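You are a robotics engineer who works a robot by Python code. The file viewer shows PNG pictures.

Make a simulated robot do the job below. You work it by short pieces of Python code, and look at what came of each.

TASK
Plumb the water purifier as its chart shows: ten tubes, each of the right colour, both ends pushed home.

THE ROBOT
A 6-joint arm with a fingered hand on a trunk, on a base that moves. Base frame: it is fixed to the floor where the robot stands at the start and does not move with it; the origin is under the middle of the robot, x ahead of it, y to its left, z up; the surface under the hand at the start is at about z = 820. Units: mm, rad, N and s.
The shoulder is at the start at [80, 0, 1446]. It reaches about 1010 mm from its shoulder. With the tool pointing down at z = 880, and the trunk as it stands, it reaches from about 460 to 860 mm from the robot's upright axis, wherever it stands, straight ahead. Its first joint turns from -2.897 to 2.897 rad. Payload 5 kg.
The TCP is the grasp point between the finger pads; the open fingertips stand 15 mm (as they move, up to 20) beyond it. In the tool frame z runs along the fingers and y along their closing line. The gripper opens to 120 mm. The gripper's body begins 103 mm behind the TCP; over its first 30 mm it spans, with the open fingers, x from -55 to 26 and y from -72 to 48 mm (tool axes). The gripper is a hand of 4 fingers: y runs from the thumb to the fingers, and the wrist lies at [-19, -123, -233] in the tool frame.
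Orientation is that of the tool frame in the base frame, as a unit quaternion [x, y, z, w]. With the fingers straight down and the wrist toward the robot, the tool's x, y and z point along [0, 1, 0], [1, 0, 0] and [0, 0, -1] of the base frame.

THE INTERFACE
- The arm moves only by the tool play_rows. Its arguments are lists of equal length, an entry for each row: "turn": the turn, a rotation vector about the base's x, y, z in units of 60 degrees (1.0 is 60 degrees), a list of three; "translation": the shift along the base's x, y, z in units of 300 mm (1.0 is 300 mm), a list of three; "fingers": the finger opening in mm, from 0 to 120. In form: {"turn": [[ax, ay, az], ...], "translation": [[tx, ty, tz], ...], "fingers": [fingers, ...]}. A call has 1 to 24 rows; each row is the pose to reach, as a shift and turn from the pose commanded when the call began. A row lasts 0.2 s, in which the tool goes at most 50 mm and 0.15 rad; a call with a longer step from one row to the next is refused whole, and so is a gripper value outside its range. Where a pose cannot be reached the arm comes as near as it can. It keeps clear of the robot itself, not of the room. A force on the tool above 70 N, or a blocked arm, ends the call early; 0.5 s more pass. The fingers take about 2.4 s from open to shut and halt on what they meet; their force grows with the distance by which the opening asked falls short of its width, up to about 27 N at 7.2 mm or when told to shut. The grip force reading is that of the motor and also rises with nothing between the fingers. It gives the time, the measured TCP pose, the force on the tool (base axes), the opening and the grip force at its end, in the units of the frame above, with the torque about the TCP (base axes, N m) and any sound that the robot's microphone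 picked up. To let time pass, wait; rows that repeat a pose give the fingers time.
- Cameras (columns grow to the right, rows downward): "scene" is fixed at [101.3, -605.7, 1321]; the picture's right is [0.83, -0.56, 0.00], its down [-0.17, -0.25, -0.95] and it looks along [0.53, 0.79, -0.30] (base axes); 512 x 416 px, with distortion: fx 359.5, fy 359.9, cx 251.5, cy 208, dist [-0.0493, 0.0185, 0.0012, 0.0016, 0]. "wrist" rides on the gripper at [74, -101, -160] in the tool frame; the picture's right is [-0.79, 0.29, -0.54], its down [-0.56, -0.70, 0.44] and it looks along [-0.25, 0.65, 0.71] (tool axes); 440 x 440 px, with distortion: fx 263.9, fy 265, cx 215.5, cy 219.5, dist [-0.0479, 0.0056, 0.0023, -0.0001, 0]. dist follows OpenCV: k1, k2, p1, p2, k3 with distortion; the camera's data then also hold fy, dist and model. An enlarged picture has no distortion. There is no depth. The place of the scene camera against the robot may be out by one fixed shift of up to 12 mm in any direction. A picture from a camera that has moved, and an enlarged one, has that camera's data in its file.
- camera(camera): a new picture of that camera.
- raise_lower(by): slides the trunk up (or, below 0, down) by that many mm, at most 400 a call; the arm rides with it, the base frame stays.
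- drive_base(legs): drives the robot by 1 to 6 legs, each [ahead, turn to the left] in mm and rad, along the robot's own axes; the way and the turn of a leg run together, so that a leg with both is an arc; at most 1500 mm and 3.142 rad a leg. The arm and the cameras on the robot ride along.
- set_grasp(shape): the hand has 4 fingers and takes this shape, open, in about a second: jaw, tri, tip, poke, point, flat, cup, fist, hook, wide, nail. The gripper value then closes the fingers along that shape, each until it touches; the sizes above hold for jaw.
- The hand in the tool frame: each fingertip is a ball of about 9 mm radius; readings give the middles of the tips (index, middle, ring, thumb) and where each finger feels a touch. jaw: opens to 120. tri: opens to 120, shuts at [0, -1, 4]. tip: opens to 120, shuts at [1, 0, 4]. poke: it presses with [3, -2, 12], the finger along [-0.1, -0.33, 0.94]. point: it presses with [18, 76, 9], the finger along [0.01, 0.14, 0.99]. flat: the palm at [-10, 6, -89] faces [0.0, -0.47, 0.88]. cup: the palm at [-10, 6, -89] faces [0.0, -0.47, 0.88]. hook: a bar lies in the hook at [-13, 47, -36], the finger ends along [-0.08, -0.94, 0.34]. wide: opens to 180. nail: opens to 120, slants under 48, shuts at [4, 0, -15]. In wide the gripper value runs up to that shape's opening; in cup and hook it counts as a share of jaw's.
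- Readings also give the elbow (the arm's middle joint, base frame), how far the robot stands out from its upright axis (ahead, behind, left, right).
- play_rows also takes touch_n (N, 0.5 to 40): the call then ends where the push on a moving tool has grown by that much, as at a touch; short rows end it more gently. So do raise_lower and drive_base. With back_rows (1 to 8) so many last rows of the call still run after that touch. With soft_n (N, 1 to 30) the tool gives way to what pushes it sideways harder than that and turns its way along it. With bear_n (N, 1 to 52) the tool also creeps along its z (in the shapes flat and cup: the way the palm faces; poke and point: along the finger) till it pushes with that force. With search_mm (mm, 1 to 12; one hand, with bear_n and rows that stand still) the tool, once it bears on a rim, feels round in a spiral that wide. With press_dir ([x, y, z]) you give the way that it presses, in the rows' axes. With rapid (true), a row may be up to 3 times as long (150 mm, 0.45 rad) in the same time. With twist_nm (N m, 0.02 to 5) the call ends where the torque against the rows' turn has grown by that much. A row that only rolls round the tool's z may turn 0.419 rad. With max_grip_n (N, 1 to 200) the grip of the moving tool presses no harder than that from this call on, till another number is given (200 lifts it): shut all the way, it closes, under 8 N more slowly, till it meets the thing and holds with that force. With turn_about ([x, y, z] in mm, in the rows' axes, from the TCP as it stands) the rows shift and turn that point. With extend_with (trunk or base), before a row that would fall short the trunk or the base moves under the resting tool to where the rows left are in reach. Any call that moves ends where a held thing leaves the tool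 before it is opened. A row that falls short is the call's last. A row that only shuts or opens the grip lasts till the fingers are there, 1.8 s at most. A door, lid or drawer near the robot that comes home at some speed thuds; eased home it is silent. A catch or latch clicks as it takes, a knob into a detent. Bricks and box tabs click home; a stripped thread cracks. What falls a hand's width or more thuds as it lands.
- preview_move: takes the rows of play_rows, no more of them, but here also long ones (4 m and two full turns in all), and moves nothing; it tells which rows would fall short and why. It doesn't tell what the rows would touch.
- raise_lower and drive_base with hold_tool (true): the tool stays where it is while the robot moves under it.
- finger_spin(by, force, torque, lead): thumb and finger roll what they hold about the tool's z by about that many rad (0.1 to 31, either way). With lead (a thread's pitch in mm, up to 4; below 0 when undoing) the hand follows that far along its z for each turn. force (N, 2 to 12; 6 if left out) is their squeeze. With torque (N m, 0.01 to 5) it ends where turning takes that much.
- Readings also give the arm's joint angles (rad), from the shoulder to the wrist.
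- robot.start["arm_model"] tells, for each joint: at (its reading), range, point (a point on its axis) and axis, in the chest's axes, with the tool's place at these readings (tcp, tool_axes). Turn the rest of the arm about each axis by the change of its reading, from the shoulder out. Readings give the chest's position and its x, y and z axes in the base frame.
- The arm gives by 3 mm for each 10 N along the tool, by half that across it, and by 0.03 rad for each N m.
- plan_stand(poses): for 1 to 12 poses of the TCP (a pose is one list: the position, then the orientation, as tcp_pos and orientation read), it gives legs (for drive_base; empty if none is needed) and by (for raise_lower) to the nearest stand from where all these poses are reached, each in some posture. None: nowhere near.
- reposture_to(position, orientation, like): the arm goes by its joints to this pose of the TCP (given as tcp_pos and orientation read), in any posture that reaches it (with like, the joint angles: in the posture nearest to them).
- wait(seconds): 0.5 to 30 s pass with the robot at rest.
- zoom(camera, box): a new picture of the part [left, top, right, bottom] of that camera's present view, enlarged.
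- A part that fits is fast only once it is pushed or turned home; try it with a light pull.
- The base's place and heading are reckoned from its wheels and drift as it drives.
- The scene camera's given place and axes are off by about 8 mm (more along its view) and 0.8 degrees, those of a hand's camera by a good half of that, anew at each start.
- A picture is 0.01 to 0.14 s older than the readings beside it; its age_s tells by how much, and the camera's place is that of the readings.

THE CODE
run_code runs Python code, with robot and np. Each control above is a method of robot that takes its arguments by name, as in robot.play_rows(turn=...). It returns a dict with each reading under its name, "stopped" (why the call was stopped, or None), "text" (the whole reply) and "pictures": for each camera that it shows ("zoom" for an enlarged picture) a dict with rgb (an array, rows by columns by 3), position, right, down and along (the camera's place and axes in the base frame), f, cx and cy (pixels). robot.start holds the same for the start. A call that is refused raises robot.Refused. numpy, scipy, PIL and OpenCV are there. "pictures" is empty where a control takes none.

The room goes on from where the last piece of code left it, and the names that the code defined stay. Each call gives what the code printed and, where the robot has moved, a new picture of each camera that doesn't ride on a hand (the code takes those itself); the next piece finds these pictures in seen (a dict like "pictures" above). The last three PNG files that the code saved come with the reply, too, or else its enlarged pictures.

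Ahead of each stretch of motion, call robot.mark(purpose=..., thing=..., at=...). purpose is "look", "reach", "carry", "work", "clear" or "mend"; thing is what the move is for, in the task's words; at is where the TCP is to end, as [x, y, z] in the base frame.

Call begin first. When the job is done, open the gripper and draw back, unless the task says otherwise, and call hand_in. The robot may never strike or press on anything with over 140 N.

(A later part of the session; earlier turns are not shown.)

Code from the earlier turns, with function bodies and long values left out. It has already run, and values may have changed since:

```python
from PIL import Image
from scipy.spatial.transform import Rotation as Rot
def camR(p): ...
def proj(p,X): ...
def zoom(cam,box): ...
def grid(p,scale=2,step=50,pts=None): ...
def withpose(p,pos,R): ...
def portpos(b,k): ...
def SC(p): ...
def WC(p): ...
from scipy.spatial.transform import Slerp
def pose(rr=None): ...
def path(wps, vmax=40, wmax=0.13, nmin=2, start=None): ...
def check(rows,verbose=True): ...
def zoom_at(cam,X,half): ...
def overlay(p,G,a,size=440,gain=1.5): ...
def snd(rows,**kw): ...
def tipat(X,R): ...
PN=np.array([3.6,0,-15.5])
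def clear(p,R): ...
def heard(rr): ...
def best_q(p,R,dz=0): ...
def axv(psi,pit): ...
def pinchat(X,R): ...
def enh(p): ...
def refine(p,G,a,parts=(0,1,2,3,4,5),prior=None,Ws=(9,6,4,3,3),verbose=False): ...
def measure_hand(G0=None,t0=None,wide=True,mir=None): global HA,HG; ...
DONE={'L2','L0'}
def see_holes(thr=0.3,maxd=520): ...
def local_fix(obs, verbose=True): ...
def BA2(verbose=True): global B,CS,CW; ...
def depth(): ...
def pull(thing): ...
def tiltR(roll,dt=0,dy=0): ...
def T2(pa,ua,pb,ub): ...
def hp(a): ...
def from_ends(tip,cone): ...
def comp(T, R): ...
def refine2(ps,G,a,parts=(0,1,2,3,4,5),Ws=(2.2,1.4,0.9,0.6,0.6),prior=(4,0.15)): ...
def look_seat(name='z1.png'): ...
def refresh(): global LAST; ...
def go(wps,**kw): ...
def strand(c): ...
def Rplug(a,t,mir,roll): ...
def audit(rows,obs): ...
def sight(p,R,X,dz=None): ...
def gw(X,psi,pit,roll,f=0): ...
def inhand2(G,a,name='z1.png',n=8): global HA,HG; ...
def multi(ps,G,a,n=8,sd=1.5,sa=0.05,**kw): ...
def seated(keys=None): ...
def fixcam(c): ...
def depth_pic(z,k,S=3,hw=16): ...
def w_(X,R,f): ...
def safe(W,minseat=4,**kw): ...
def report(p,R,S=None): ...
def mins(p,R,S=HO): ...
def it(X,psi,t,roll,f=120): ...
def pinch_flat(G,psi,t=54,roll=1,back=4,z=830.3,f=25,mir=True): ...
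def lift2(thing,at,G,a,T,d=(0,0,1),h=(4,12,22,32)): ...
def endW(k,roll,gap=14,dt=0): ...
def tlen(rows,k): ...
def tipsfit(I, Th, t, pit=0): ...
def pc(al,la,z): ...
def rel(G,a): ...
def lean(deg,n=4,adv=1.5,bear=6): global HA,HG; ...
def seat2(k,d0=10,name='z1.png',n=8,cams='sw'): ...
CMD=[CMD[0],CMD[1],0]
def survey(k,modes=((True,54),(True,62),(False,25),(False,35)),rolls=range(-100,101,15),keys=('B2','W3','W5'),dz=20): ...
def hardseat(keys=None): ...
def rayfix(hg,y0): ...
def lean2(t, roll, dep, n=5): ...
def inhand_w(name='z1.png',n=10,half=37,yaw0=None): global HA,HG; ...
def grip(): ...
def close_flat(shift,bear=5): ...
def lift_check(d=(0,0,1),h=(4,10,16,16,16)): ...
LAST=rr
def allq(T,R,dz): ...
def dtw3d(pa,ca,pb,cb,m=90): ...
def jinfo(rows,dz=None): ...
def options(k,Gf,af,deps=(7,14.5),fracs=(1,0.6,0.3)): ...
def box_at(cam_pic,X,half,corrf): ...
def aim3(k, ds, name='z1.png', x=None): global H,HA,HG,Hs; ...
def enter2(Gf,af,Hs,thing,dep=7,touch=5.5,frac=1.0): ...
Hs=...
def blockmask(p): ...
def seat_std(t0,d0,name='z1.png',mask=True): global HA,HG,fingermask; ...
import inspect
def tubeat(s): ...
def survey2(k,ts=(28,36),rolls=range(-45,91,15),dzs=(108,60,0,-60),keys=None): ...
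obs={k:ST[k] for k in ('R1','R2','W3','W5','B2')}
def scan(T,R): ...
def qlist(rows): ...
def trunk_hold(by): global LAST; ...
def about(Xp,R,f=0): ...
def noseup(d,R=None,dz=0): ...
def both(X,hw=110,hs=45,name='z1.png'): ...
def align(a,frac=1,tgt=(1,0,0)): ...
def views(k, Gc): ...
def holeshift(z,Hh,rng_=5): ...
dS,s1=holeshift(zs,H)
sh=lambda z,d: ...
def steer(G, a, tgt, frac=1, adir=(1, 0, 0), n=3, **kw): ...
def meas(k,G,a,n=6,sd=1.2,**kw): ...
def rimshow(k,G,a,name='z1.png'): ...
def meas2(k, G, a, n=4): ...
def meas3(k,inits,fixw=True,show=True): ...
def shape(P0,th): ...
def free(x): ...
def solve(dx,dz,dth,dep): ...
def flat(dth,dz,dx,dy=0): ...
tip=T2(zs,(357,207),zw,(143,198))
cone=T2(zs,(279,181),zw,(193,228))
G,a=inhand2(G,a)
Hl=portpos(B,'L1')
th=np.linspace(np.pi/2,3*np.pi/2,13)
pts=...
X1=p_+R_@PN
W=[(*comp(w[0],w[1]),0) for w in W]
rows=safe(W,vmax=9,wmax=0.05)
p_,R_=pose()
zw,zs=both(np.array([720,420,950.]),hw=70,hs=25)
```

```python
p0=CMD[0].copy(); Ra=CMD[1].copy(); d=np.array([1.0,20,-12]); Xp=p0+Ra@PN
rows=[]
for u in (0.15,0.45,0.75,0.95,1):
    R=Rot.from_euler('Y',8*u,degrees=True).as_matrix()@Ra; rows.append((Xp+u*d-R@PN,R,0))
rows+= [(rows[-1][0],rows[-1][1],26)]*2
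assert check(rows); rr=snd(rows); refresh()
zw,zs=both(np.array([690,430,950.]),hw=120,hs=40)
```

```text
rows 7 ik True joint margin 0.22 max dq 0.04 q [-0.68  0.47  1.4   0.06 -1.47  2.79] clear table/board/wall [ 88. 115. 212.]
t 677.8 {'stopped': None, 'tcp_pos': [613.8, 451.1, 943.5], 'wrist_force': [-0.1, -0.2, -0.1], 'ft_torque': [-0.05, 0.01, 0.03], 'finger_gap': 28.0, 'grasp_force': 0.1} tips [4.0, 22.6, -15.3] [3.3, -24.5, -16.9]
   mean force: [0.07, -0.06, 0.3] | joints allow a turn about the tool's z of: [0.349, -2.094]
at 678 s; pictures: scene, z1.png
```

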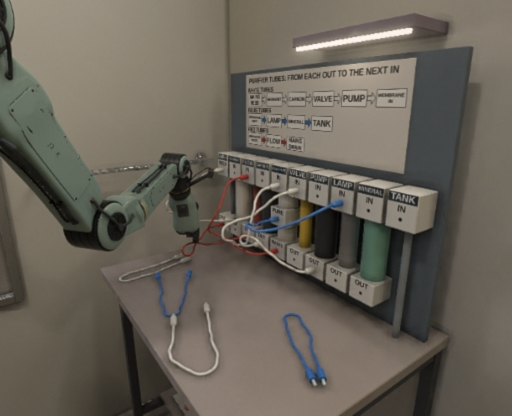

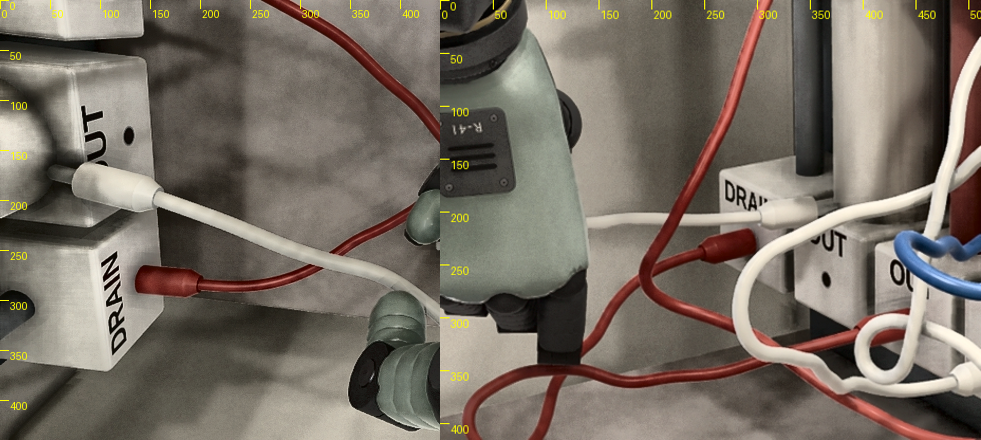

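```python
cone=T2(zs,(303,204),zw,(157,198)); print(cone)
G,a=from_ends([759,420,943],cone); ps=[SC(zoom_at('scene',G,16)),WC(zoom_at('wrist',G,37))]; G,a=multi(ps,G,a); print(G,hp(a))
c=dtw3d(zs,[(303,204),(260,206),(220,207),(180,207),(140,209)],zw,[(157,198),(220,222),(280,247),(330,262),(370,272)]); print(c[::15].round())
wB=WC(robot.camera(camera='wrist')['pictures']['wrist']); grid(dict(rgb=enh(wB)),2).save('z2.png')
for t in (24,28,32):
  for roll in (35,45,55):
    R=Rplug(a,t,False,roll); T=pinchat(G-2*a,R); print(t,roll,np.round(clear(T,R)),scan(T,R),[(dz,q[1]) for dz in (0,-40) for q in [best_q(T,R,dz)] if q])
```

```text
[717.7 425.9 946.3   0.4]
    [124, 167] [731.02 424.65 945.24] [-6.2 -2.7] tip z 943.8
    [124, 167] [731.02 424.65 945.24] [-6.2 -2.7] tip z 943.8
    [124, 166] [731.02 424.65 945.24] [-6.2 -2.7] tip z 943.8
[731.02 424.65 945.24] (-6.160673909197944, -2.6662826065820178)
length 89, miss max 0.9
[[717. 426. 946.]
 [704. 429. 947.]
 [689. 432. 949.]
 [675. 436. 950.]
 [660. 439. 952.]
 [644. 440. 954.]
 [630. 441. 956.]]
24 35 [100.  -5. 144.] {'R1': '23(3)', 'seat': '23(3)'} [(0, 0.36), (-40, 0.4)]
24 45 [ 95.  -1. 183.] {'R1': '15(3)', 'R2': '20(15)', 'seat': '17(3)'} [(0, 0.41), (-40, 0.42)]
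24 55 [ 85.   4. 218.] {'R1': '13(3)', 'R2': '1(15)', 'seat': '14(18)'} [(0, 0.44), (-40, 0.43)]
28 35 [ 97.   7. 138.] {'R1': '23(3)', 'seat': '24(3)'} [(0, 0.29), (-40, 0.34)]
28 45 [ 93.  11. 176.] {'R1': '15(3)', 'R2': '28(15)', 'seat': '18(3)'} [(0, 0.34), (-40, 0.36)]
28 55 [ 85.  16. 213.] {'R1': '13(3)', 'R2': '10(15)', 'seat': '15(18)'} [(0, 0.36), (-40, 0.36)]
32 35 [ 95.  18. 132.] {'R1': '22(3)', 'seat': '25(3)'} [(0, 0.22), (-40, 0.28)]
32 45 [ 90.  18. 169.] {'R1': '16(3)', 'seat': '20(3)'} [(0, 0.26), (-40, 0.29)]
32 55 [ 84.  18. 204.] {'R1': '14(3)', 'R2': '18(15)', 'seat': '20(3)'} [(0, 0.27), (-40, 0.28)]
at 678 s; pictures: z1.png, z2.png
```

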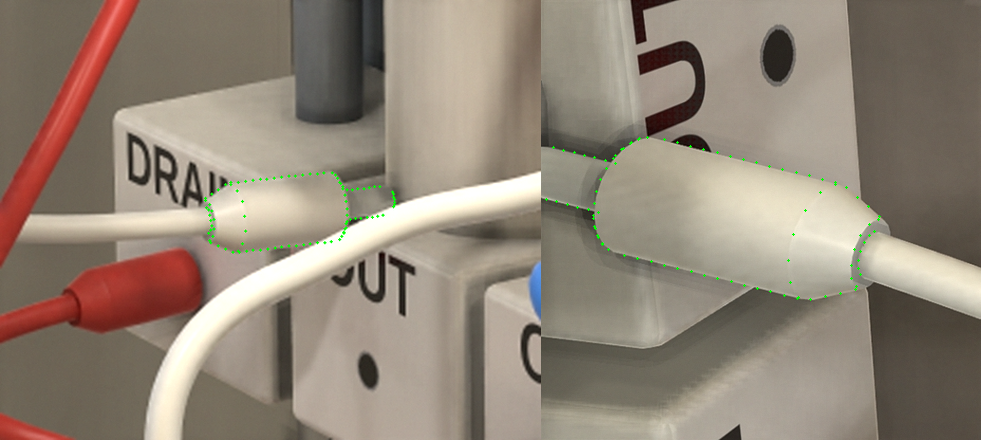

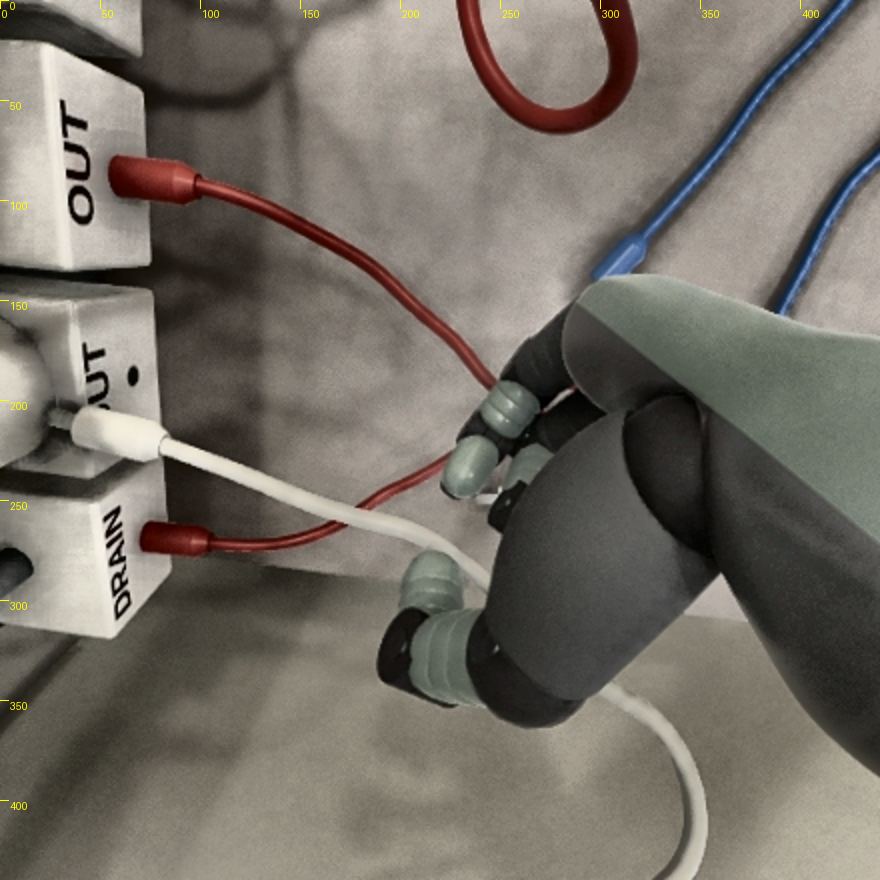

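```python
Rg=Rplug(a,30,False,42); Tg=pinchat(G-2*a,Rg); Tp=Tg-16*Rg[:,2]
sl=Slerp([0,1],Rot.from_matrix([CMD[1],Rg]))
W=[(CMD[0]-15*CMD[1][:,2]+[16,-3,0],sl(0.2).as_matrix(),28),(Tp+[-35,4,4],sl(0.8).as_matrix(),28),(Tp,Rg,28)]
robot.mark(purpose='reach',thing='sleeve of the white plug on the ledge',at=Tg.tolist())
rows=safe(W,vmax=28); audit(rows,dict(obs,own=strand(np.vstack([c[::5],[[600,448,960],[560,460,972]]])))); rr=go(W,vmax=28)
p_,R_=pose(); ob=see_holes(thr=0.7); x=local_fix(ob) if ob else np.zeros(6); Q=Rot.from_rotvec(x[3:]).as_matrix()
zw=WC(zoom_at('wrist',G,37)); zwf=withpose(zw,p_+x[:3]+Q@(np.array(zw['position'])-p_),Q@camR(zw))
G2,a2=multi([ps[0],ps[1],zwf],G,a,n=3); print(G2-G); Gf=p_+Q.T@(G2-p_-x[:3]); print('in tool',R_.T@(Gf-2*a2-p_))
```

```text
rows 7 ik True joint margin 0.23 max dq 0.13 q [-0.66  0.78  0.87 -0.24 -1.38  2.69] clear table/board/wall [ 95.  24. 170.]
seated plugs 22.7 board 24.4
audit (mm,row,part) {'R1': (22, 0, 2), 'R2': (3, 2, 4), 'W3': (87, 6, 3), 'W5': (157, 2, 4), 'B2': (146, 6, 4), 'seat': (26, 6, 3), 'own': (7, 6, 10)} forearm low 1052
rows 7 ik True joint margin 0.23 max dq 0.13 q [-0.66  0.78  0.87 -0.24 -1.38  2.69] clear table/board/wall [ 95.  24. 170.]
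t 679.7 {'stopped': None, 'tcp_pos': [724.2, 425.5, 943.3], 'wrist_force': [1.4, -0.7, -0.3], 'ft_torque': [-0.01, -0.02, 0.01], 'finger_gap': 28.6, 'grasp_force': 0.0} tips [4.7, 23.7, -15.0] [3.3, -24.5, -16.9]
   joints allow a turn about the tool's z of: [0.524, -2.269]
settled by [1.92 0.74 1.6 ]
    [123, 167, 8] [731.01 424.65 945.25] [-6.2 -2.7] tip z 943.8
    [123, 166, 8] [731.01 424.65 945.25] [-6.2 -2.7] tip z 943.8
    [123, 166, 8] [731.01 424.65 945.24] [-6.2 -2.7] tip z 943.8
[-0.01 -0.    0.01]
in tool [3.17 0.4  0.53]
at 680 s; pictures: scene, z1.png
```

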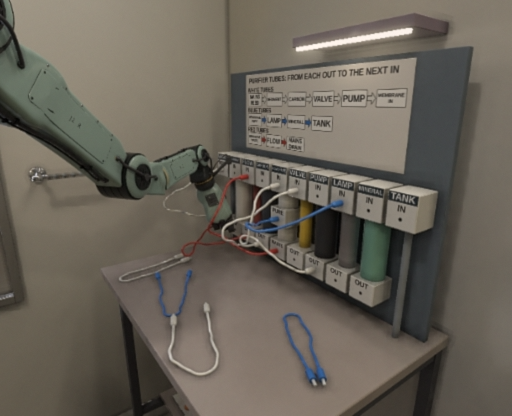

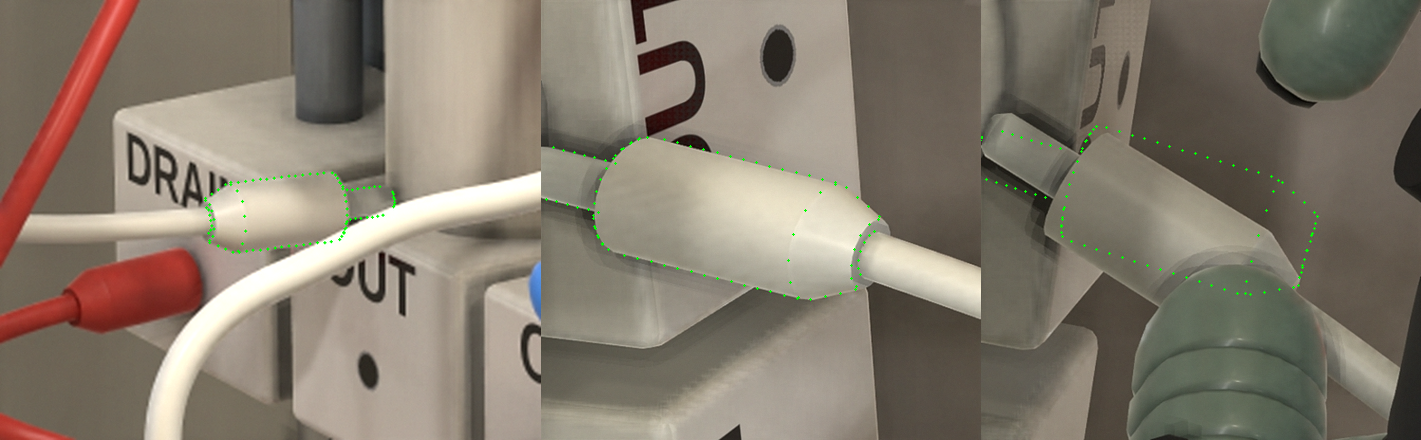

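```python
zs=SC(zoom_at('scene',G,20)); zw=WC(zoom_at('wrist',G,45)); out=[]
for ps_ in (-14,-22,-30):
    for pt in (-4,5):
        a1=axv(ps_,pt); G1=np.array([760,420,943.])-30*a1
        G2,a2,ng,n=refine(zw,G1,a1,prior=lambda G,a:[((G+30*a)[2]-943.3)/0.7]); out.append((ng,n,G2,a2))
out.sort(key=lambda o:-o[0])
for ng,n,G2,a2 in out[:4]: print(ng,n,G2,np.round(hp(a2),1),G2+30*a2)
G2,a2=out[0][2:]
Image.fromarray(np.hstack([np.array(overlay(p,G2,a2,gain=1.8)) for p in (zs,zw)])).save('z1.png')
zs2=SC(zoom('scene',[150,160,280,266])); grid(dict(rgb=enh(zs2)),2).save('z2.png')
```

```text
83 134 [732.11 429.74 941.8 ] [-24.   12.7] [758.85 417.85 948.41]
57 118 [728.87 424.68 964.53] [-15.  -17.6] [756.49 417.26 955.48]
26 119 [731.59 427.45 939.91] [-15.3   3.7] [760.47 419.56 941.84]
21 107 [733.98 434.84 940.76] [-29.8   4.8] [759.93 419.98 943.27]
at 680 s; pictures: z1.png, z2.png
```

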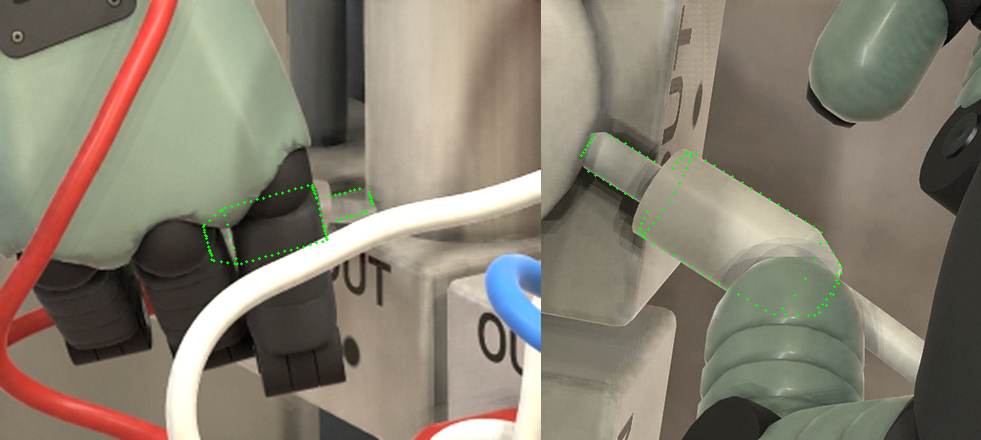

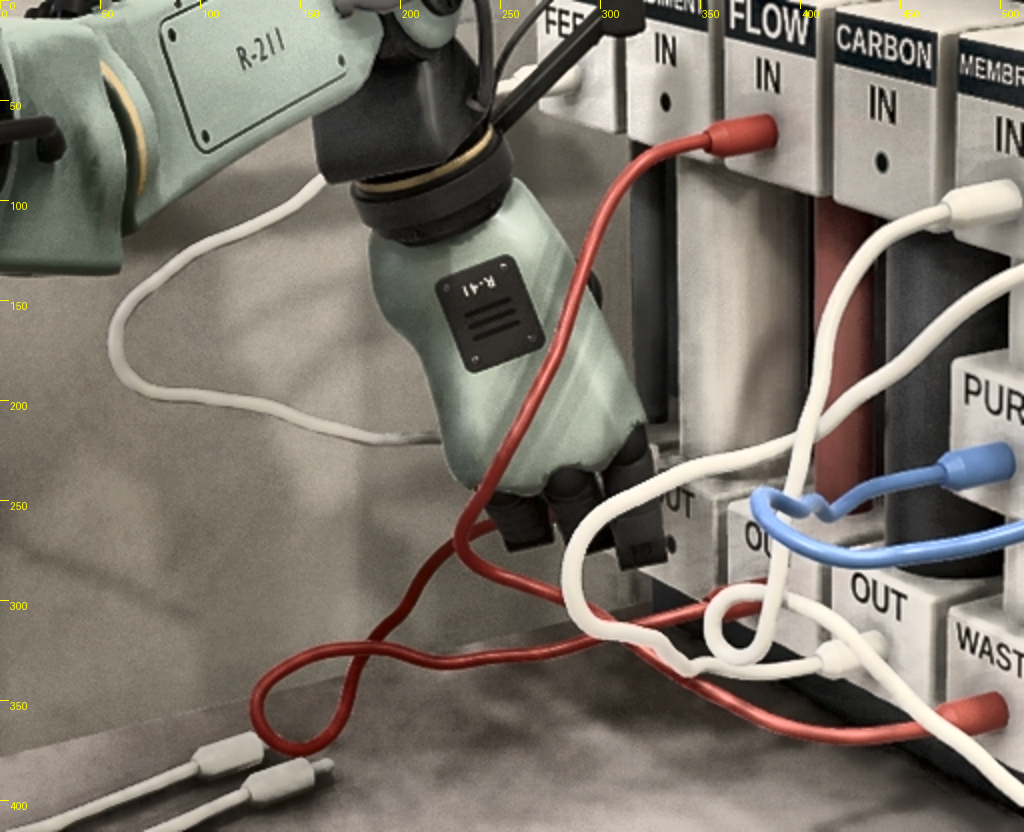

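```python
zs=SC(zoom_at('scene',np.array([752,422,944.]),9))
def zledge(G,a): 
    t=G+30*a; return (t[2] if a[2]<0 else (G+a*(751-G[0])/a[0])[2])-943.8
out=[]
for ps_ in (-18,-22,-26):
    for pt in (-4,2,8):
        a1=axv(ps_,pt); G1=np.array([759,419,944.])-30*a1
        G2,a2,ng,n=refine(zw,G1,a1,prior=lambda G,a:[zledge(G,a)/0.1,(np.degrees(np.arcsin(a[2]))-pt)/0.3]); out.append((ng,n,G2,a2))
out.sort(key=lambda o:-o[0])
for ng,n,G2,a2 in out[:6]: print(ng,n,G2,np.round(hp(a2),1),G2+30*a2,'in tool',(R_.T@(G2-2*a2-p_)).round(1))
G2,a2=out[0][2:]
Image.fromarray(np.hstack([np.array(overlay(p,G2,a2,gain=1.8)) for p in (zs,zw)])).save('z1.png')
```

```text
89 130 [732.34 429.83 940.97] [-22.9   8. ] [759.71 418.27 945.13] in tool [ 0.4 -0.9  7.4]
78 133 [731.06 429.12 946.81] [-22.   2.] [758.86 417.91 947.84] in tool [ 1.6 -4.2  2.3]
77 127 [731.58 429.13 945.93] [-20.7  -4.1] [759.57 418.55 943.8 ] in tool [ 1.9 -3.8  3. ]
75 127 [731.58 429.13 945.93] [-20.7  -4.1] [759.58 418.56 943.8 ] in tool [ 1.9 -3.8  3. ]
42 123 [728.91 427.02 954.79] [-19.7   2. ] [757.13 416.91 955.83] in tool [ 3.4 -7.7 -5.3]
40 121 [732.95 431.34 937.29] [-24.9   8. ] [759.9  418.83 941.47] in tool [-1.   0.4 11. ]
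at 680 s; pictures: z1.png
```

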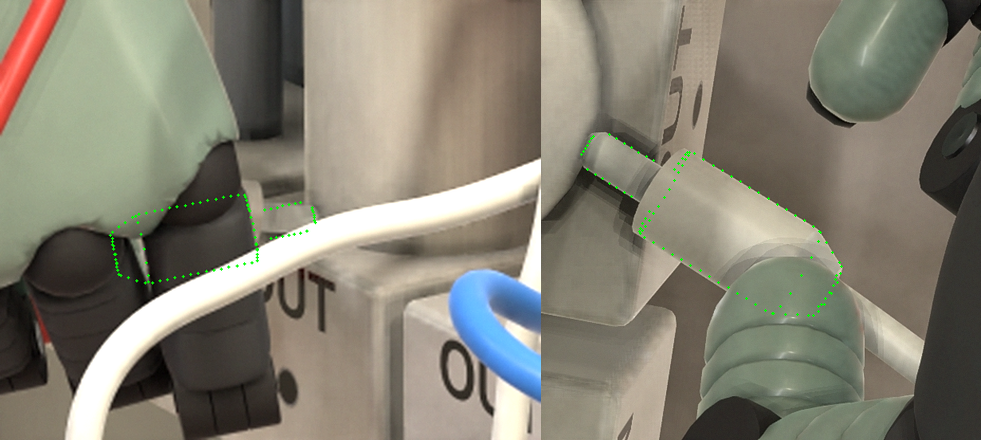

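```python
ims=[]
for i in (0,2):
    z=dict(zs,rgb=enh(zs)); im=overlay(z,out[i][2],out[i][3],size=416,gain=1.0); u=proj(zs,[750,423,944.]); ims.append(np.array(im.crop([int(u[0]-110),int(u[1]-70),int(u[0]+70),int(u[1]+70)]).resize((540,420),Image.BICUBIC)))
ims.append(np.array(Image.fromarray(enh(zs)).crop([int(u[0]-110),int(u[1]-70),int(u[0]+70),int(u[1]+70)]).resize((540,420),Image.BICUBIC)))
Image.fromarray(np.hstack(ims)).save('z1.png')
z2=dict(zw,rgb=enh(zw)); Image.fromarray(np.hstack([np.array(overlay(z2,out[i][2],out[i][3],gain=1.0).crop([20,100,340,340]).resize((720,540),Image.BICUBIC)) for i in (0,2)])).save('z2.png')
```

```text
at 680 s; pictures: z1.png, z2.png
```

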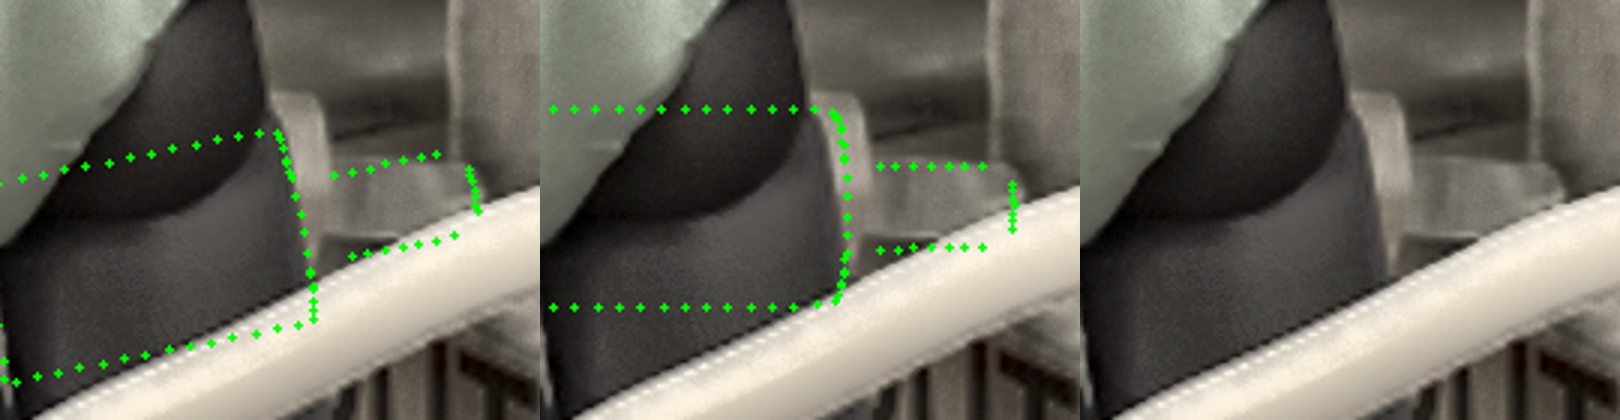

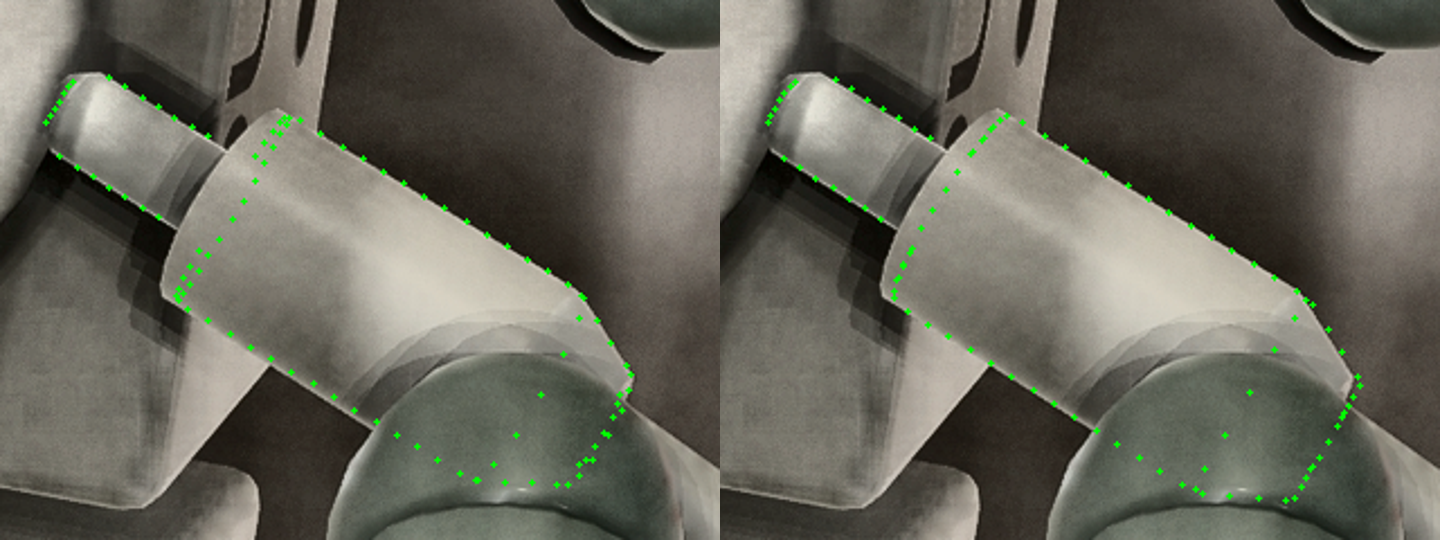

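```python
a1=axv(-21,-7.5); G1=np.array([760.3,418.3,943.8])-30*a1
G2,a2,ng,n=refine(zw,G1,a1,prior=lambda G,a:[zledge(G,a)/0.1,(np.degrees(np.arcsin(a[2]))+7.5)/0.3]); print(ng,n,G2,hp(a2),G2+30*a2,(R_.T@(G2-2*a2-p_)).round(1))
h=R_.T@a2; print('rel t/yaw',np.degrees([np.arctan2(h[2],h[0]),np.arcsin(h[1])]))
for psi in (-21,-16,-12):
  for t,roll in ((30,42),(32,42),(30,50)):
    R=Rplug(axv(psi,-7),t,False,roll); T=pinchat(G2-2*a2,R); print(psi,t,roll,np.round(clear(T,R)),scan(T,R),[(dz,q[1]) for dz in (0,-40) for q in [best_q(T,R,dz)] if q],np.degrees(Rot.from_matrix(R@R_.T).magnitude()).round(1))
overlay(dict(zw,rgb=enh(zw)),G2,a2,gain=1.0).crop([20,100,340,340]).resize((720,540),Image.BICUBIC).save('z1.png')
```

```text
118 127 [732.28 428.25 948.42] (-19.55092207535788, -8.858270158849047) [760.22 418.33 943.8 ] [ 3.7 -5.   1.2]
rel t/yaw [26.02 14.23]
-21 30 42 [100.   8. 132.] {'R1': '28(3)'} [(0, -0.03), (-40, 0.03)] 15.5
-21 32 42 [ 99.  13. 127.] {'R1': '28(3)'} [(-40, -0.01)] 16.4
-21 30 50 [ 95.  18. 159.] {'R1': '24(3)'} [(0, 0.0), (-40, 0.03)] 17.9
-16 30 42 [100.   5. 141.] {'R1': '26(3)'} [(0, 0.1), (-40, 0.13)] 10.8
-16 32 42 [ 99.  10. 136.] {'R1': '26(3)'} [(0, 0.06), (-40, 0.1)] 11.5
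-16 30 50 [ 95.  14. 169.] {'R1': '23(3)'} [(0, 0.11), (-40, 0.13)] 13.9
-12 30 42 [100.   2. 149.] {'R1': '25(3)'} [(0, 0.18), (-40, 0.22)] 7.4
-12 32 42 [ 99.   8. 144.] {'R1': '25(3)'} [(0, 0.15), (-40, 0.18)] 7.8
-12 30 50 [ 95.  10. 177.] {'R1': '21(3)', 'R2': '30(15)', 'seat': '28(3)'} [(0, 0.2), (-40, 0.21)] 11.2
at 680 s; pictures: z1.png
```

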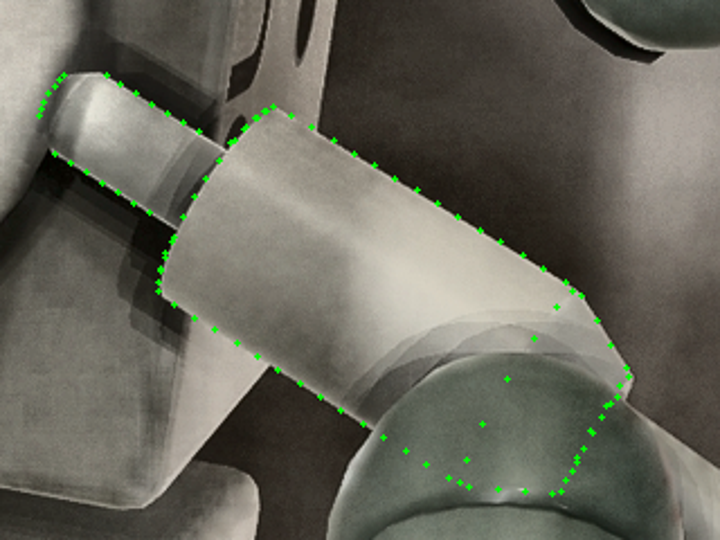

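```python
G,a=G2,a2
Rg=Rplug(axv(-12,-7),32,False,45); Tg=pinchat(G-1.8*a,Rg); Tc,Rc=comp(Tg,Rg)
W=[(Tc-8*Rg[:,2],Rc,28),(Tc,Rc,28)]; rows=safe(W,vmax=10); rr=go(W,vmax=10)
p_,R_=pose(); zw=WC(zoom_at('wrist',G,45))
G2,a2,ng,n=refine(zw,G,a,prior=lambda G,a:[zledge(G,a)/0.3]); print(ng,n,G2,hp(a2),G2+30*a2,'in tool',(R_.T@(G2-2*a2-p_)).round(1))
overlay(dict(zw,rgb=enh(zw)),G2,a2,gain=1.0).resize((660,660),Image.BICUBIC).save('z1.png')
```

```text
rows 4 ik True joint margin 0.16 max dq 0.09 q [-0.66  0.9   0.64 -0.21 -1.3   2.85] clear table/board/wall [ 97.   9. 155.]
seated plugs 24.2 board 9.5
rows 4 ik True joint margin 0.16 max dq 0.09 q [-0.66  0.9   0.64 -0.21 -1.3   2.85] clear table/board/wall [ 97.   9. 155.]
t 680.7 {'stopped': None, 'tcp_pos': [736.5, 438.3, 939.5], 'wrist_force': [0.6, -0.1, -0.7], 'ft_torque': [0.02, 0.01, 0.02], 'finger_gap': 28.6, 'grasp_force': 0.1} tips [4.7, 23.7, -15.0] [3.3, -24.5, -16.9]
   joints allow a turn about the tool's z of: [0.349, -2.269]
settled by [-0.99  2.36 -1.3 ]
pose off by [-0.67  2.29  1.12] -> resync
115 146 [731.74 429.76 948.74] (-20.12084996041197, -13.484307857676196) [759.13 419.72 941.74] in tool [  4.2   0.5 -15.5]
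at 681 s; pictures: scene, z1.png
```

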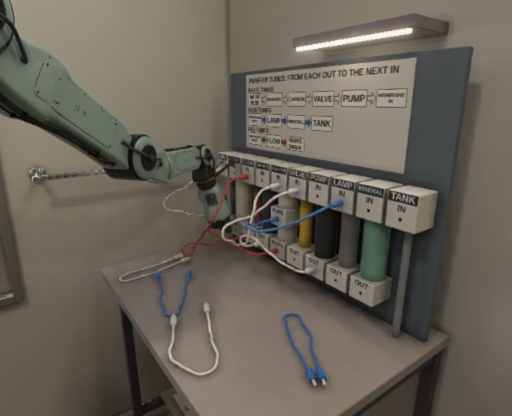

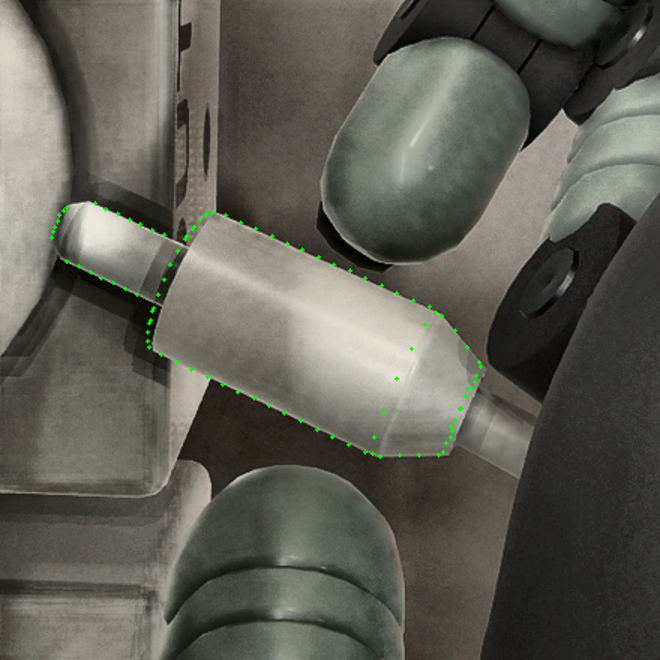

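```python
rr=snd([(CMD[0],CMD[1],0)]*2,max_grip_n=5); print(rr.get('touch'))
if rr['finger_gap']>6.5:
    rr=snd([(CMD[0],CMD[1],0)]*2,max_grip_n=200); print(rr.get('touch'))
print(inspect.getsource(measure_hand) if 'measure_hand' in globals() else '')
refresh(); p_,R_=pose(); zw=WC(zoom_at('wrist',G,45)); Image.fromarray(enh(zw)).resize((660,660),Image.BICUBIC).save('z1.png')
```

```text
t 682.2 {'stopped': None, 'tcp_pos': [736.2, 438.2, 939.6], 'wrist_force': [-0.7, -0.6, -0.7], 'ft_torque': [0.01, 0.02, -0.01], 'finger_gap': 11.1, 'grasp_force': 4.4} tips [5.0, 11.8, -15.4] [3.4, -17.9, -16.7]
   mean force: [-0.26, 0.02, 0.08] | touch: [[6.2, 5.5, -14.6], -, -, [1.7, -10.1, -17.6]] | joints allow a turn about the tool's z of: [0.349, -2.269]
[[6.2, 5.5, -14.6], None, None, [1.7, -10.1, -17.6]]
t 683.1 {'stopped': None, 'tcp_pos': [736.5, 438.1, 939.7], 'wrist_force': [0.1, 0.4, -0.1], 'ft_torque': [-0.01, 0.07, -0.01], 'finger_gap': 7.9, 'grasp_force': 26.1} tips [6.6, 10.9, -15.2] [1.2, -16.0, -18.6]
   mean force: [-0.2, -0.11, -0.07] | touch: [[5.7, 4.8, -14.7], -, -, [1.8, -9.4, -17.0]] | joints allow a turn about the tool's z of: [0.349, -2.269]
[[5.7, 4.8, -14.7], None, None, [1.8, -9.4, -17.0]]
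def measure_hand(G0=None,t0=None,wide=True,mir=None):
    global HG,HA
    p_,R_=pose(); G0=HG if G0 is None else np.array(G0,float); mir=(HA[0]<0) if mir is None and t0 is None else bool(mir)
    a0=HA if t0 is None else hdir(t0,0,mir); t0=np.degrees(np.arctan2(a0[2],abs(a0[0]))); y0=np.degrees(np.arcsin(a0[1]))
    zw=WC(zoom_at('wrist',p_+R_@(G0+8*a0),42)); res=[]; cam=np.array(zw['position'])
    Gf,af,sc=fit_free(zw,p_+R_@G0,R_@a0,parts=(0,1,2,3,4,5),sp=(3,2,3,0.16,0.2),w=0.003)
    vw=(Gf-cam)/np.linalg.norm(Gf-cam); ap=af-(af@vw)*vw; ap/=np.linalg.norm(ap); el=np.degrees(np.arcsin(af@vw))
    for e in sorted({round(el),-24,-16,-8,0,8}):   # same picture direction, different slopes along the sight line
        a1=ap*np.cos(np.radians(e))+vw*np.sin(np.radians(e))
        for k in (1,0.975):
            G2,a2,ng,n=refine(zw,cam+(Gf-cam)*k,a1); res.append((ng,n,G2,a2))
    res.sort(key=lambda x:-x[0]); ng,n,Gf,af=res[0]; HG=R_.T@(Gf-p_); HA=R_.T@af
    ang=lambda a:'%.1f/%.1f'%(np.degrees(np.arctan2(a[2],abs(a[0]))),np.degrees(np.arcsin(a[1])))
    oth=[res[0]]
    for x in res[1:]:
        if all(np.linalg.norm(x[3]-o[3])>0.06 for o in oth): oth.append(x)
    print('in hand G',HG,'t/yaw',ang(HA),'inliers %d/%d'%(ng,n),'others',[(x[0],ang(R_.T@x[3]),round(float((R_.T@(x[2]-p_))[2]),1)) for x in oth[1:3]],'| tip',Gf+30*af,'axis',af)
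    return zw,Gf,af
at 683 s; pictures: scene, z1.png
```

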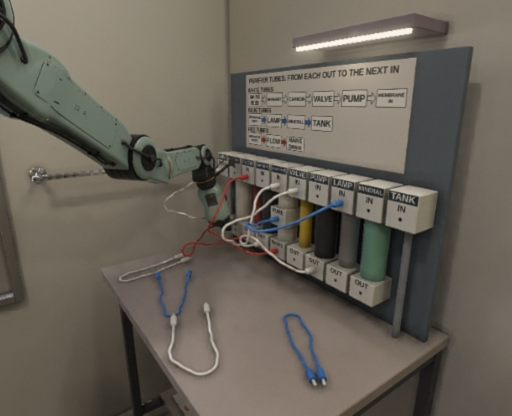

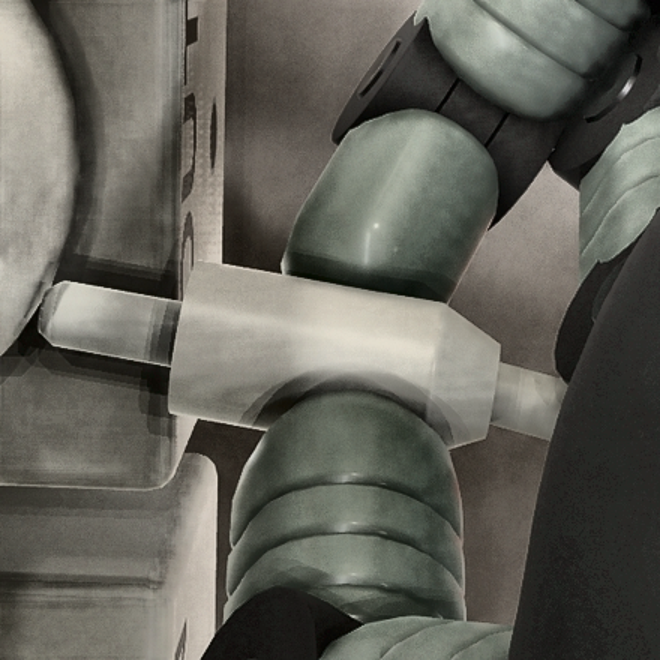

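```python
HG=np.array([5.5,-2.5,-15]); HA=np.array([0.89,-0.1,0.45]); HA/=np.linalg.norm(HA)
zw,Gf,af=measure_hand(); y0=np.mean([LAST['touch'][0][1],LAST['touch'][3][1]]); print(rayfix(HG,y0)); HG=rayfix(HG,y0); grip()
overlay(dict(zw,rgb=enh(zw)),Gf,af,gain=1.0).save('z1.png')
ownU=strand(np.array([[721,490,1110],[700,490,1106],[660,490,1090],[620,490,1068],[580,488,1050]])); obs['own']=ownU
H=portpos(B,'U1')
for roll in (10,18,25,45,55):
    R=tiltR(roll); 
    for gap in (14,-14.5): T=tipat(H-[gap,0,0],R); print(roll,gap,np.round(clear(T,R)),scan(T,R),best_q(T,R,0))
```

```text
in hand G [  4.32  -1.04 -14.67] t/yaw 31.5/-6.6 inliers 100/110 others [(71, '21.2/-13.5', -14.4), (61, '12.7/-19.2', -14.9)] | tip [760.45 427.59 948.82] axis [ 0.99 -0.13 -0.03]
[  5.21  -2.3  -16.52]
in hand [  5.2  -2.3 -16.5] t 31.5 yaw -6.6 back 1.1 off -1.7
10 14 [270.  30.  56.] {'R2': '17(3)', 'seat': '24(5)', 'own': '24(5)'} ([-0.8, 1.1, 0.6, -0.68, -1.8, 2.58], 0.2)
10 -14.5 [270.   2.  56.] {'R2': '11(3)', 'seat': '9(3)', 'own': '25(5)'} None
18 14 [266.  30.  83.] {'R2': '10(3)', 'seat': '26(3)', 'own': '27(5)'} ([-0.77, 1.01, 0.83, -0.58, -1.83, 2.55], 0.18)
18 -14.5 [266.   2.  83.] {'R2': '3(3)', 'seat': '3(3)', 'own': '28(5)'} ([-0.74, 1.11, 0.62, -0.57, -1.72, 2.59], 0.28)
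25 14 [262.  31. 109.] {'R2': '4(3)', 'seat': '24(3)'} ([-0.74, 0.95, 0.98, -0.49, -1.84, 2.55], 0.17)
25 -14.5 [262.   3. 109.] {'R2': '-2(3)', 'seat': '-1(3)'} ([-0.72, 1.03, 0.81, -0.48, -1.75, 2.57], 0.26)
45 14 [254.  31. 177.] {'R2': '3(26)', 'seat': '30(3)'} ([-0.65, 0.81, 1.27, -0.2, -1.78, 2.6], 0.22)
45 -14.5 [254.   3. 177.] {'R2': '-7(26)', 'seat': '6(26)'} ([-0.63, 0.87, 1.15, -0.19, -1.72, 2.59], 0.29)
55 14 [247.  31. 183.] {'R2': '-1(26)'} ([-0.61, 0.75, 1.38, -0.04, -1.72, 2.64], 0.28)
55 -14.5 [247.   3. 183.] {'R2': '-7(4)', 'seat': '9(4)'} ([-0.58, 0.81, 1.26, -0.03, -1.66, 2.62], 0.34)
at 683 s; pictures: z1.png
```

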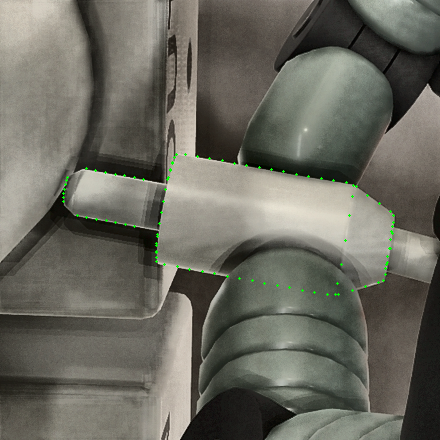

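```python
for roll in (13,15,50):
    R=tiltR(roll); T=tipat(H-[12,0,0],R); Th=tipat(H+[16,0,0],R); print(roll,sight(T,R,H-[14,0,0]),sight(T,R,H),best_q(Th,R,0),scan(Th,R))
Ri=tiltR(15); p_,R_=pose(); G0=p_+R_@HG
sl=Slerp([0,1],Rot.from_matrix([CMD[1],tiltR(40),Ri][:2])); 
W=[(G0+[-14,0,12]-CMD[1]@HG,CMD[1],0),gw([705,428,1010],-4,-3,42),gw([700,424,1075],0,0,30),(tipat(H-[24,-3,3],tiltR(18)),tiltR(18),0),(tipat(H-[12,0,0],Ri),Ri,0)]
rows=path(W,vmax=30); check(rows); audit(rows,obs); print(jinfo(rows))
for p,R,f in rows: print(p.round(),scan(p,R))
```

```text
13 -1(3) 10(3) ([-0.76, 1.23, 0.33, -0.62, -1.64, 2.66], 0.3) {'R2': '8(3)', 'seat': '6(3)', 'own': '27(5)'}
15 -2(3) 10(3) ([-0.75, 1.17, 0.48, -0.6, -1.69, 2.62], 0.32) {'R2': '6(3)', 'seat': '4(3)', 'own': '28(5)'}
50 3(4) 14(4) ([-0.6, 0.84, 1.2, -0.11, -1.69, 2.61], 0.32) {'R2': '-6(26)', 'seat': '6(26)'}
rows 9 ik True joint margin 0.15 max dq 0.11 q [-0.78  1.04  0.74 -0.62 -1.82  2.56] clear table/board/wall [104.  21.  73.]
audit (mm,row,part) {'R1': (29, 0, 3), 'R2': (9, 4, 4), 'W3': (105, 0, 3), 'W5': (155, 8, 3), 'B2': (163, 2, 4), 'seat': (21, 5, 5), 'own': (17, 5, 5)} forearm low 1124
(np.float64(0.10814552007469735), np.float64(1.358922017157601))
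[726. 441. 945.] {'R1': '29(3)'}
[716. 440. 962.] {}
[710. 438. 988.] {'R2': '24(4)'}
[ 707.  435. 1015.] {'R2': '13(4)', 'own': '28(6)'}
[ 705.  432. 1043.] {'R2': '9(4)', 'seat': '28(5)', 'own': '24(5)'}
[ 703.  429. 1065.] {'R2': '13(26)', 'seat': '21(5)', 'own': '17(5)'}
[ 700.  422. 1084.] {'R2': '10(3)', 'seat': '25(5)', 'own': '21(5)'}
[ 701.  417. 1091.] {'R2': '14(3)', 'seat': '27(5)', 'own': '25(5)'}
[ 711.  415. 1093.] {'R2': '12(3)', 'seat': '25(5)', 'own': '25(5)'}
at 683 s; pictures: none, as the robot has not moved
```

```python
Ri=tiltR(16.5); W[-1]=(tipat(H-[11,0,0],Ri),Ri,0)
robot.mark(purpose='carry',thing='white plug from MAINS FEED to SEDIMENT IN',at=W[-1][0].tolist())
rows=safe(W,vmax=30); rr=go(W,vmax=30)
def aim4(k,name='z1.png',n=5,hs=16):
    # both cameras, each tied to the holes; sets Hs (the hole in the arm's own reckoning) and the in-hand pose
    global H,Hs,HG,HA
    H=portpos(B,k); refresh(); p_,R_=pose(); ob=see_holes(thr=0.6); x=local_fix(ob) if ob else np.zeros(6)
    Q=Rot.from_rotvec(x[3:]).as_matrix(); G=p_+x[:3]+Q@R_@HG; a=Q@R_@HA
    c=WC(zoom_at('wrist',p_+R_@(HG+8*HA),40)); zw=withpose(c,p_+x[:3]+Q@(np.array(c['position'])-p_),Q@camR(c))
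    zs=sh(SC(zoom_at('scene',G+24*a,hs)),dS); rng=np.random.default_rng(1); out=[]
    y0=np.mean([LAST['touch'][0][1],LAST['touch'][3][1]]) if LAST.get('touch') and LAST['touch'][0] and LAST['touch'][3] else None
    for i in range(n):
        a1=a+(i>0)*rng.normal(size=3)*0.05; a1/=np.linalg.norm(a1); out.append(refine2([zs,zw],G+(i>0)*rng.normal(size=3)*0.8,a1,prior=(2,0.15)))
    out.sort(key=lambda o:-sum(o[2])); G2,a2,ng=out[0]
    for o in out[:3]: print('   ',o[2],'tip-hole',o[0]+30*o[1]-H,'axis deg',np.degrees(o[1][1:]))
    Gf=p_+Q.T@(G2-p_-x[:3]); af=Q.T@a2; HG=R_.T@(Gf-p_); HA=R_.T@af; grip(); print('touch y',y0); d=G2+30*a2-H; Hs=Gf+30*af-d
    Image.fromarray(np.hstack([np.array(overlay(p,G2,a2,gain=1.3)) for p in (zs,zw)])).save(name); return Gf,af
Gf,af=aim4('U1')
```

```text
rows 9 ik True joint margin 0.15 max dq 0.11 q [-0.77  1.03  0.78 -0.6  -1.82  2.56] clear table/board/wall [104.  21.  78.]
seated plugs 12.8 board 21.0
rows 9 ik True joint margin 0.15 max dq 0.11 q [-0.77  1.03  0.78 -0.6  -1.82  2.56] clear table/board/wall [104.  21.  78.]
t 685.6 {'stopped': None, 'tcp_pos': [711.4, 411.6, 1091.3], 'wrist_force': [0.9, -0.6, 0.2], 'ft_torque': [0.0, 0.02, 0.0], 'finger_gap': 7.6, 'grasp_force': 26.5} tips [5.2, 11.4, -15.2] [1.2, -16.0, -18.6]
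   touch: [[4.8, 4.0, -14.4], -, -, [1.1, -9.8, -16.7]] | joints allow a turn about the tool's z of: [0.524, -5.411]
settled by [1.85 0.87 0.2 ]
pose off by [ 1.14 -2.64 -1.17] -> resync
holes [('U1', 0.62, [-0.1, 0.1]), ('U3', 0.61, [0.1, -0.0])] fix [0.54 0.74 0.19] [-0.06  0.   -0.06] sd [0.32 0.4  1.03]
    [30, 105] tip-hole [-9.18 -2.34 -2.34] axis deg [0.25 1.69]
    [30, 105] tip-hole [-9.19 -2.34 -2.35] axis deg [0.24 1.65]
    [31, 102] tip-hole [-9.19 -2.34 -2.34] axis deg [0.25 1.69]
in hand [  4.4  -1.1 -14.7] t 29.9 yaw -7.3 back 1.2 off 0.3
touch y -2.9000000000000004
at 686 s; pictures: scene, z1.png
```

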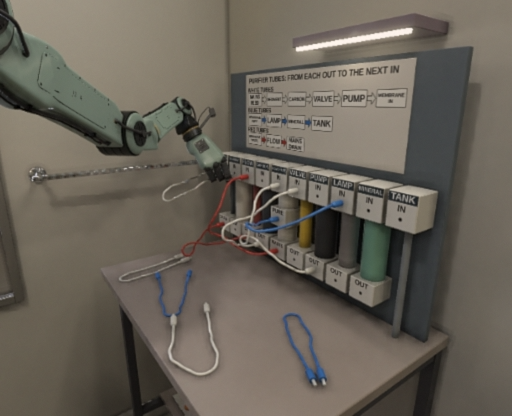

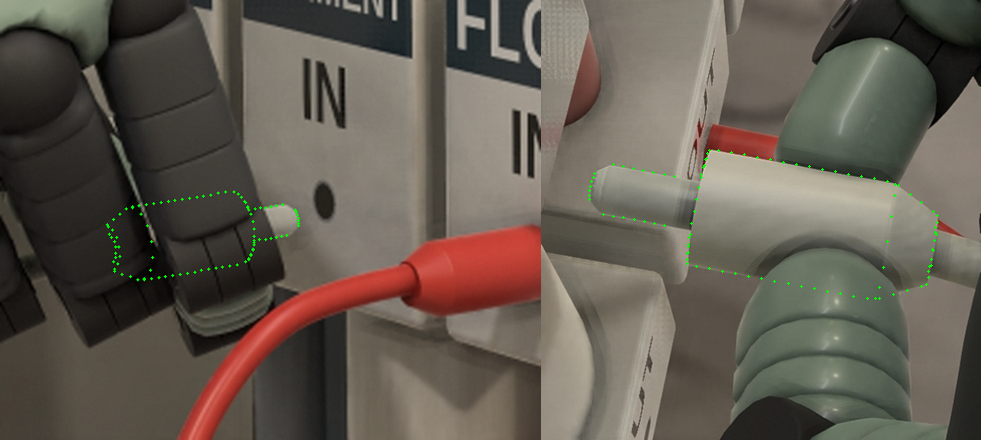

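```python
rr=enter2(Gf,af,Hs,'white plug into SEDIMENT IN',dep=7,touch=5.5,frac=0.5)
look_seat()
```

```text
clearance at entry [268.9   9.8  77.6] home [268.9   2.4  77.6] seated 5(3)
t 687.1 {'stopped': None, 'tcp_pos': [727.3, 415.6, 1093.5], 'wrist_force': [-3.3, -1.3, -1.9], 'ft_torque': [0.02, -0.05, -0.05], 'finger_gap': 7.6, 'grasp_force': 26.9} tips [5.2, 11.4, -15.2] [-0.4, -15.7, -17.5]
   touch: [[4.9, 5.2, -15.7], -, -, [1.1, -9.2, -17.7]] | joints allow a turn about the tool's z of: [0.349, -4.887]
depth by hand 5.8 tip-hole [5.79 1.15 0.8 ]
at 687 s; pictures: scene, z1.png
```

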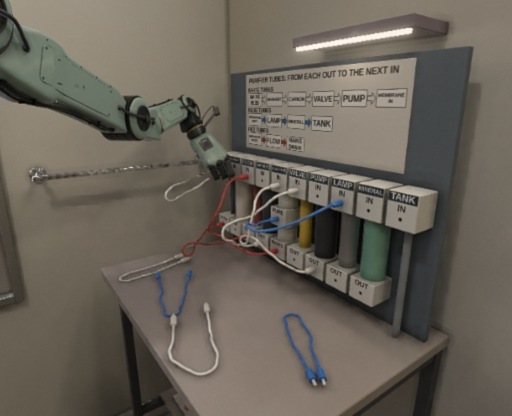

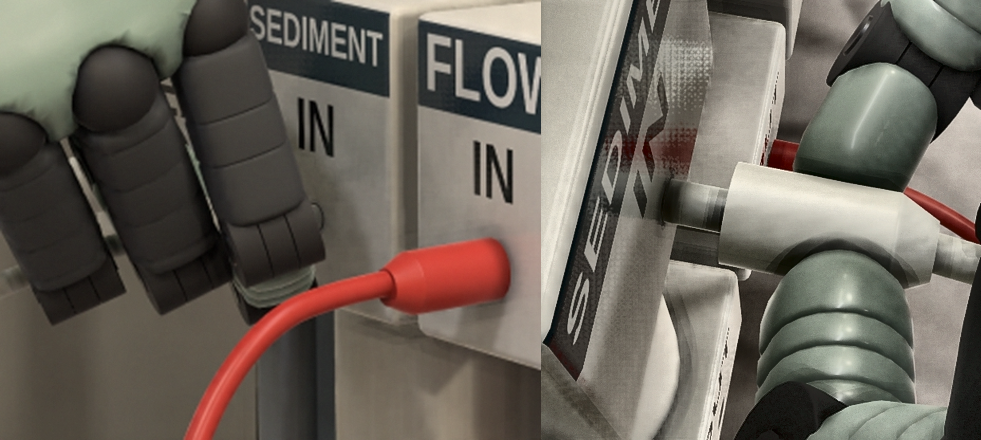

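```python
def press_home2(k,thing,steps=(2,4,6,7,8,8,8,8),lat=(0,0)):
    l=np.array([0,lat[0],lat[1]])
    rr=snd([(CMD[0]+l+[dx,0,0],CMD[1],0) for dx in steps],bear_n=15,press_dir=[1,0,0]); print('depth %.1f'%depth())
    ok=heard(rr)
    if ok:
        if -rr['wrist_force'][0]<10: snd([(CMD[0],CMD[1],0)]*3,bear_n=13,press_dir=[1,0,0]); print('depth %.1f'%depth())
        pull(thing); DONE.add(k)
    look_seat(); return ok
print(press_home2('U1','white plug in SEDIMENT IN',lat=(-0.7,-0.8)))
```

```text
t 689.0 {'stopped': None, 'tcp_pos': [737.2, 415.4, 1094.6], 'wrist_force': [-13.3, -3.8, -0.5], 'ft_torque': [0.1, -0.19, -0.08], 'finger_gap': 7.9, 'grasp_force': 27.4} tips [5.2, 11.4, -15.2] [-0.3, -15.2, -18.1]
   mean force: [-10.31, -2.37, -0.52] | touch: [[3.4, 5.5, -15.2], -, -, [0.3, -8.8, -17.5]] | joints allow a turn about the tool's z of: [0.0, -4.712] | heard: snap
depth 15.0
pull 3.0 N, hand moved -1.3
True
at 690 s; pictures: scene, z1.png
```

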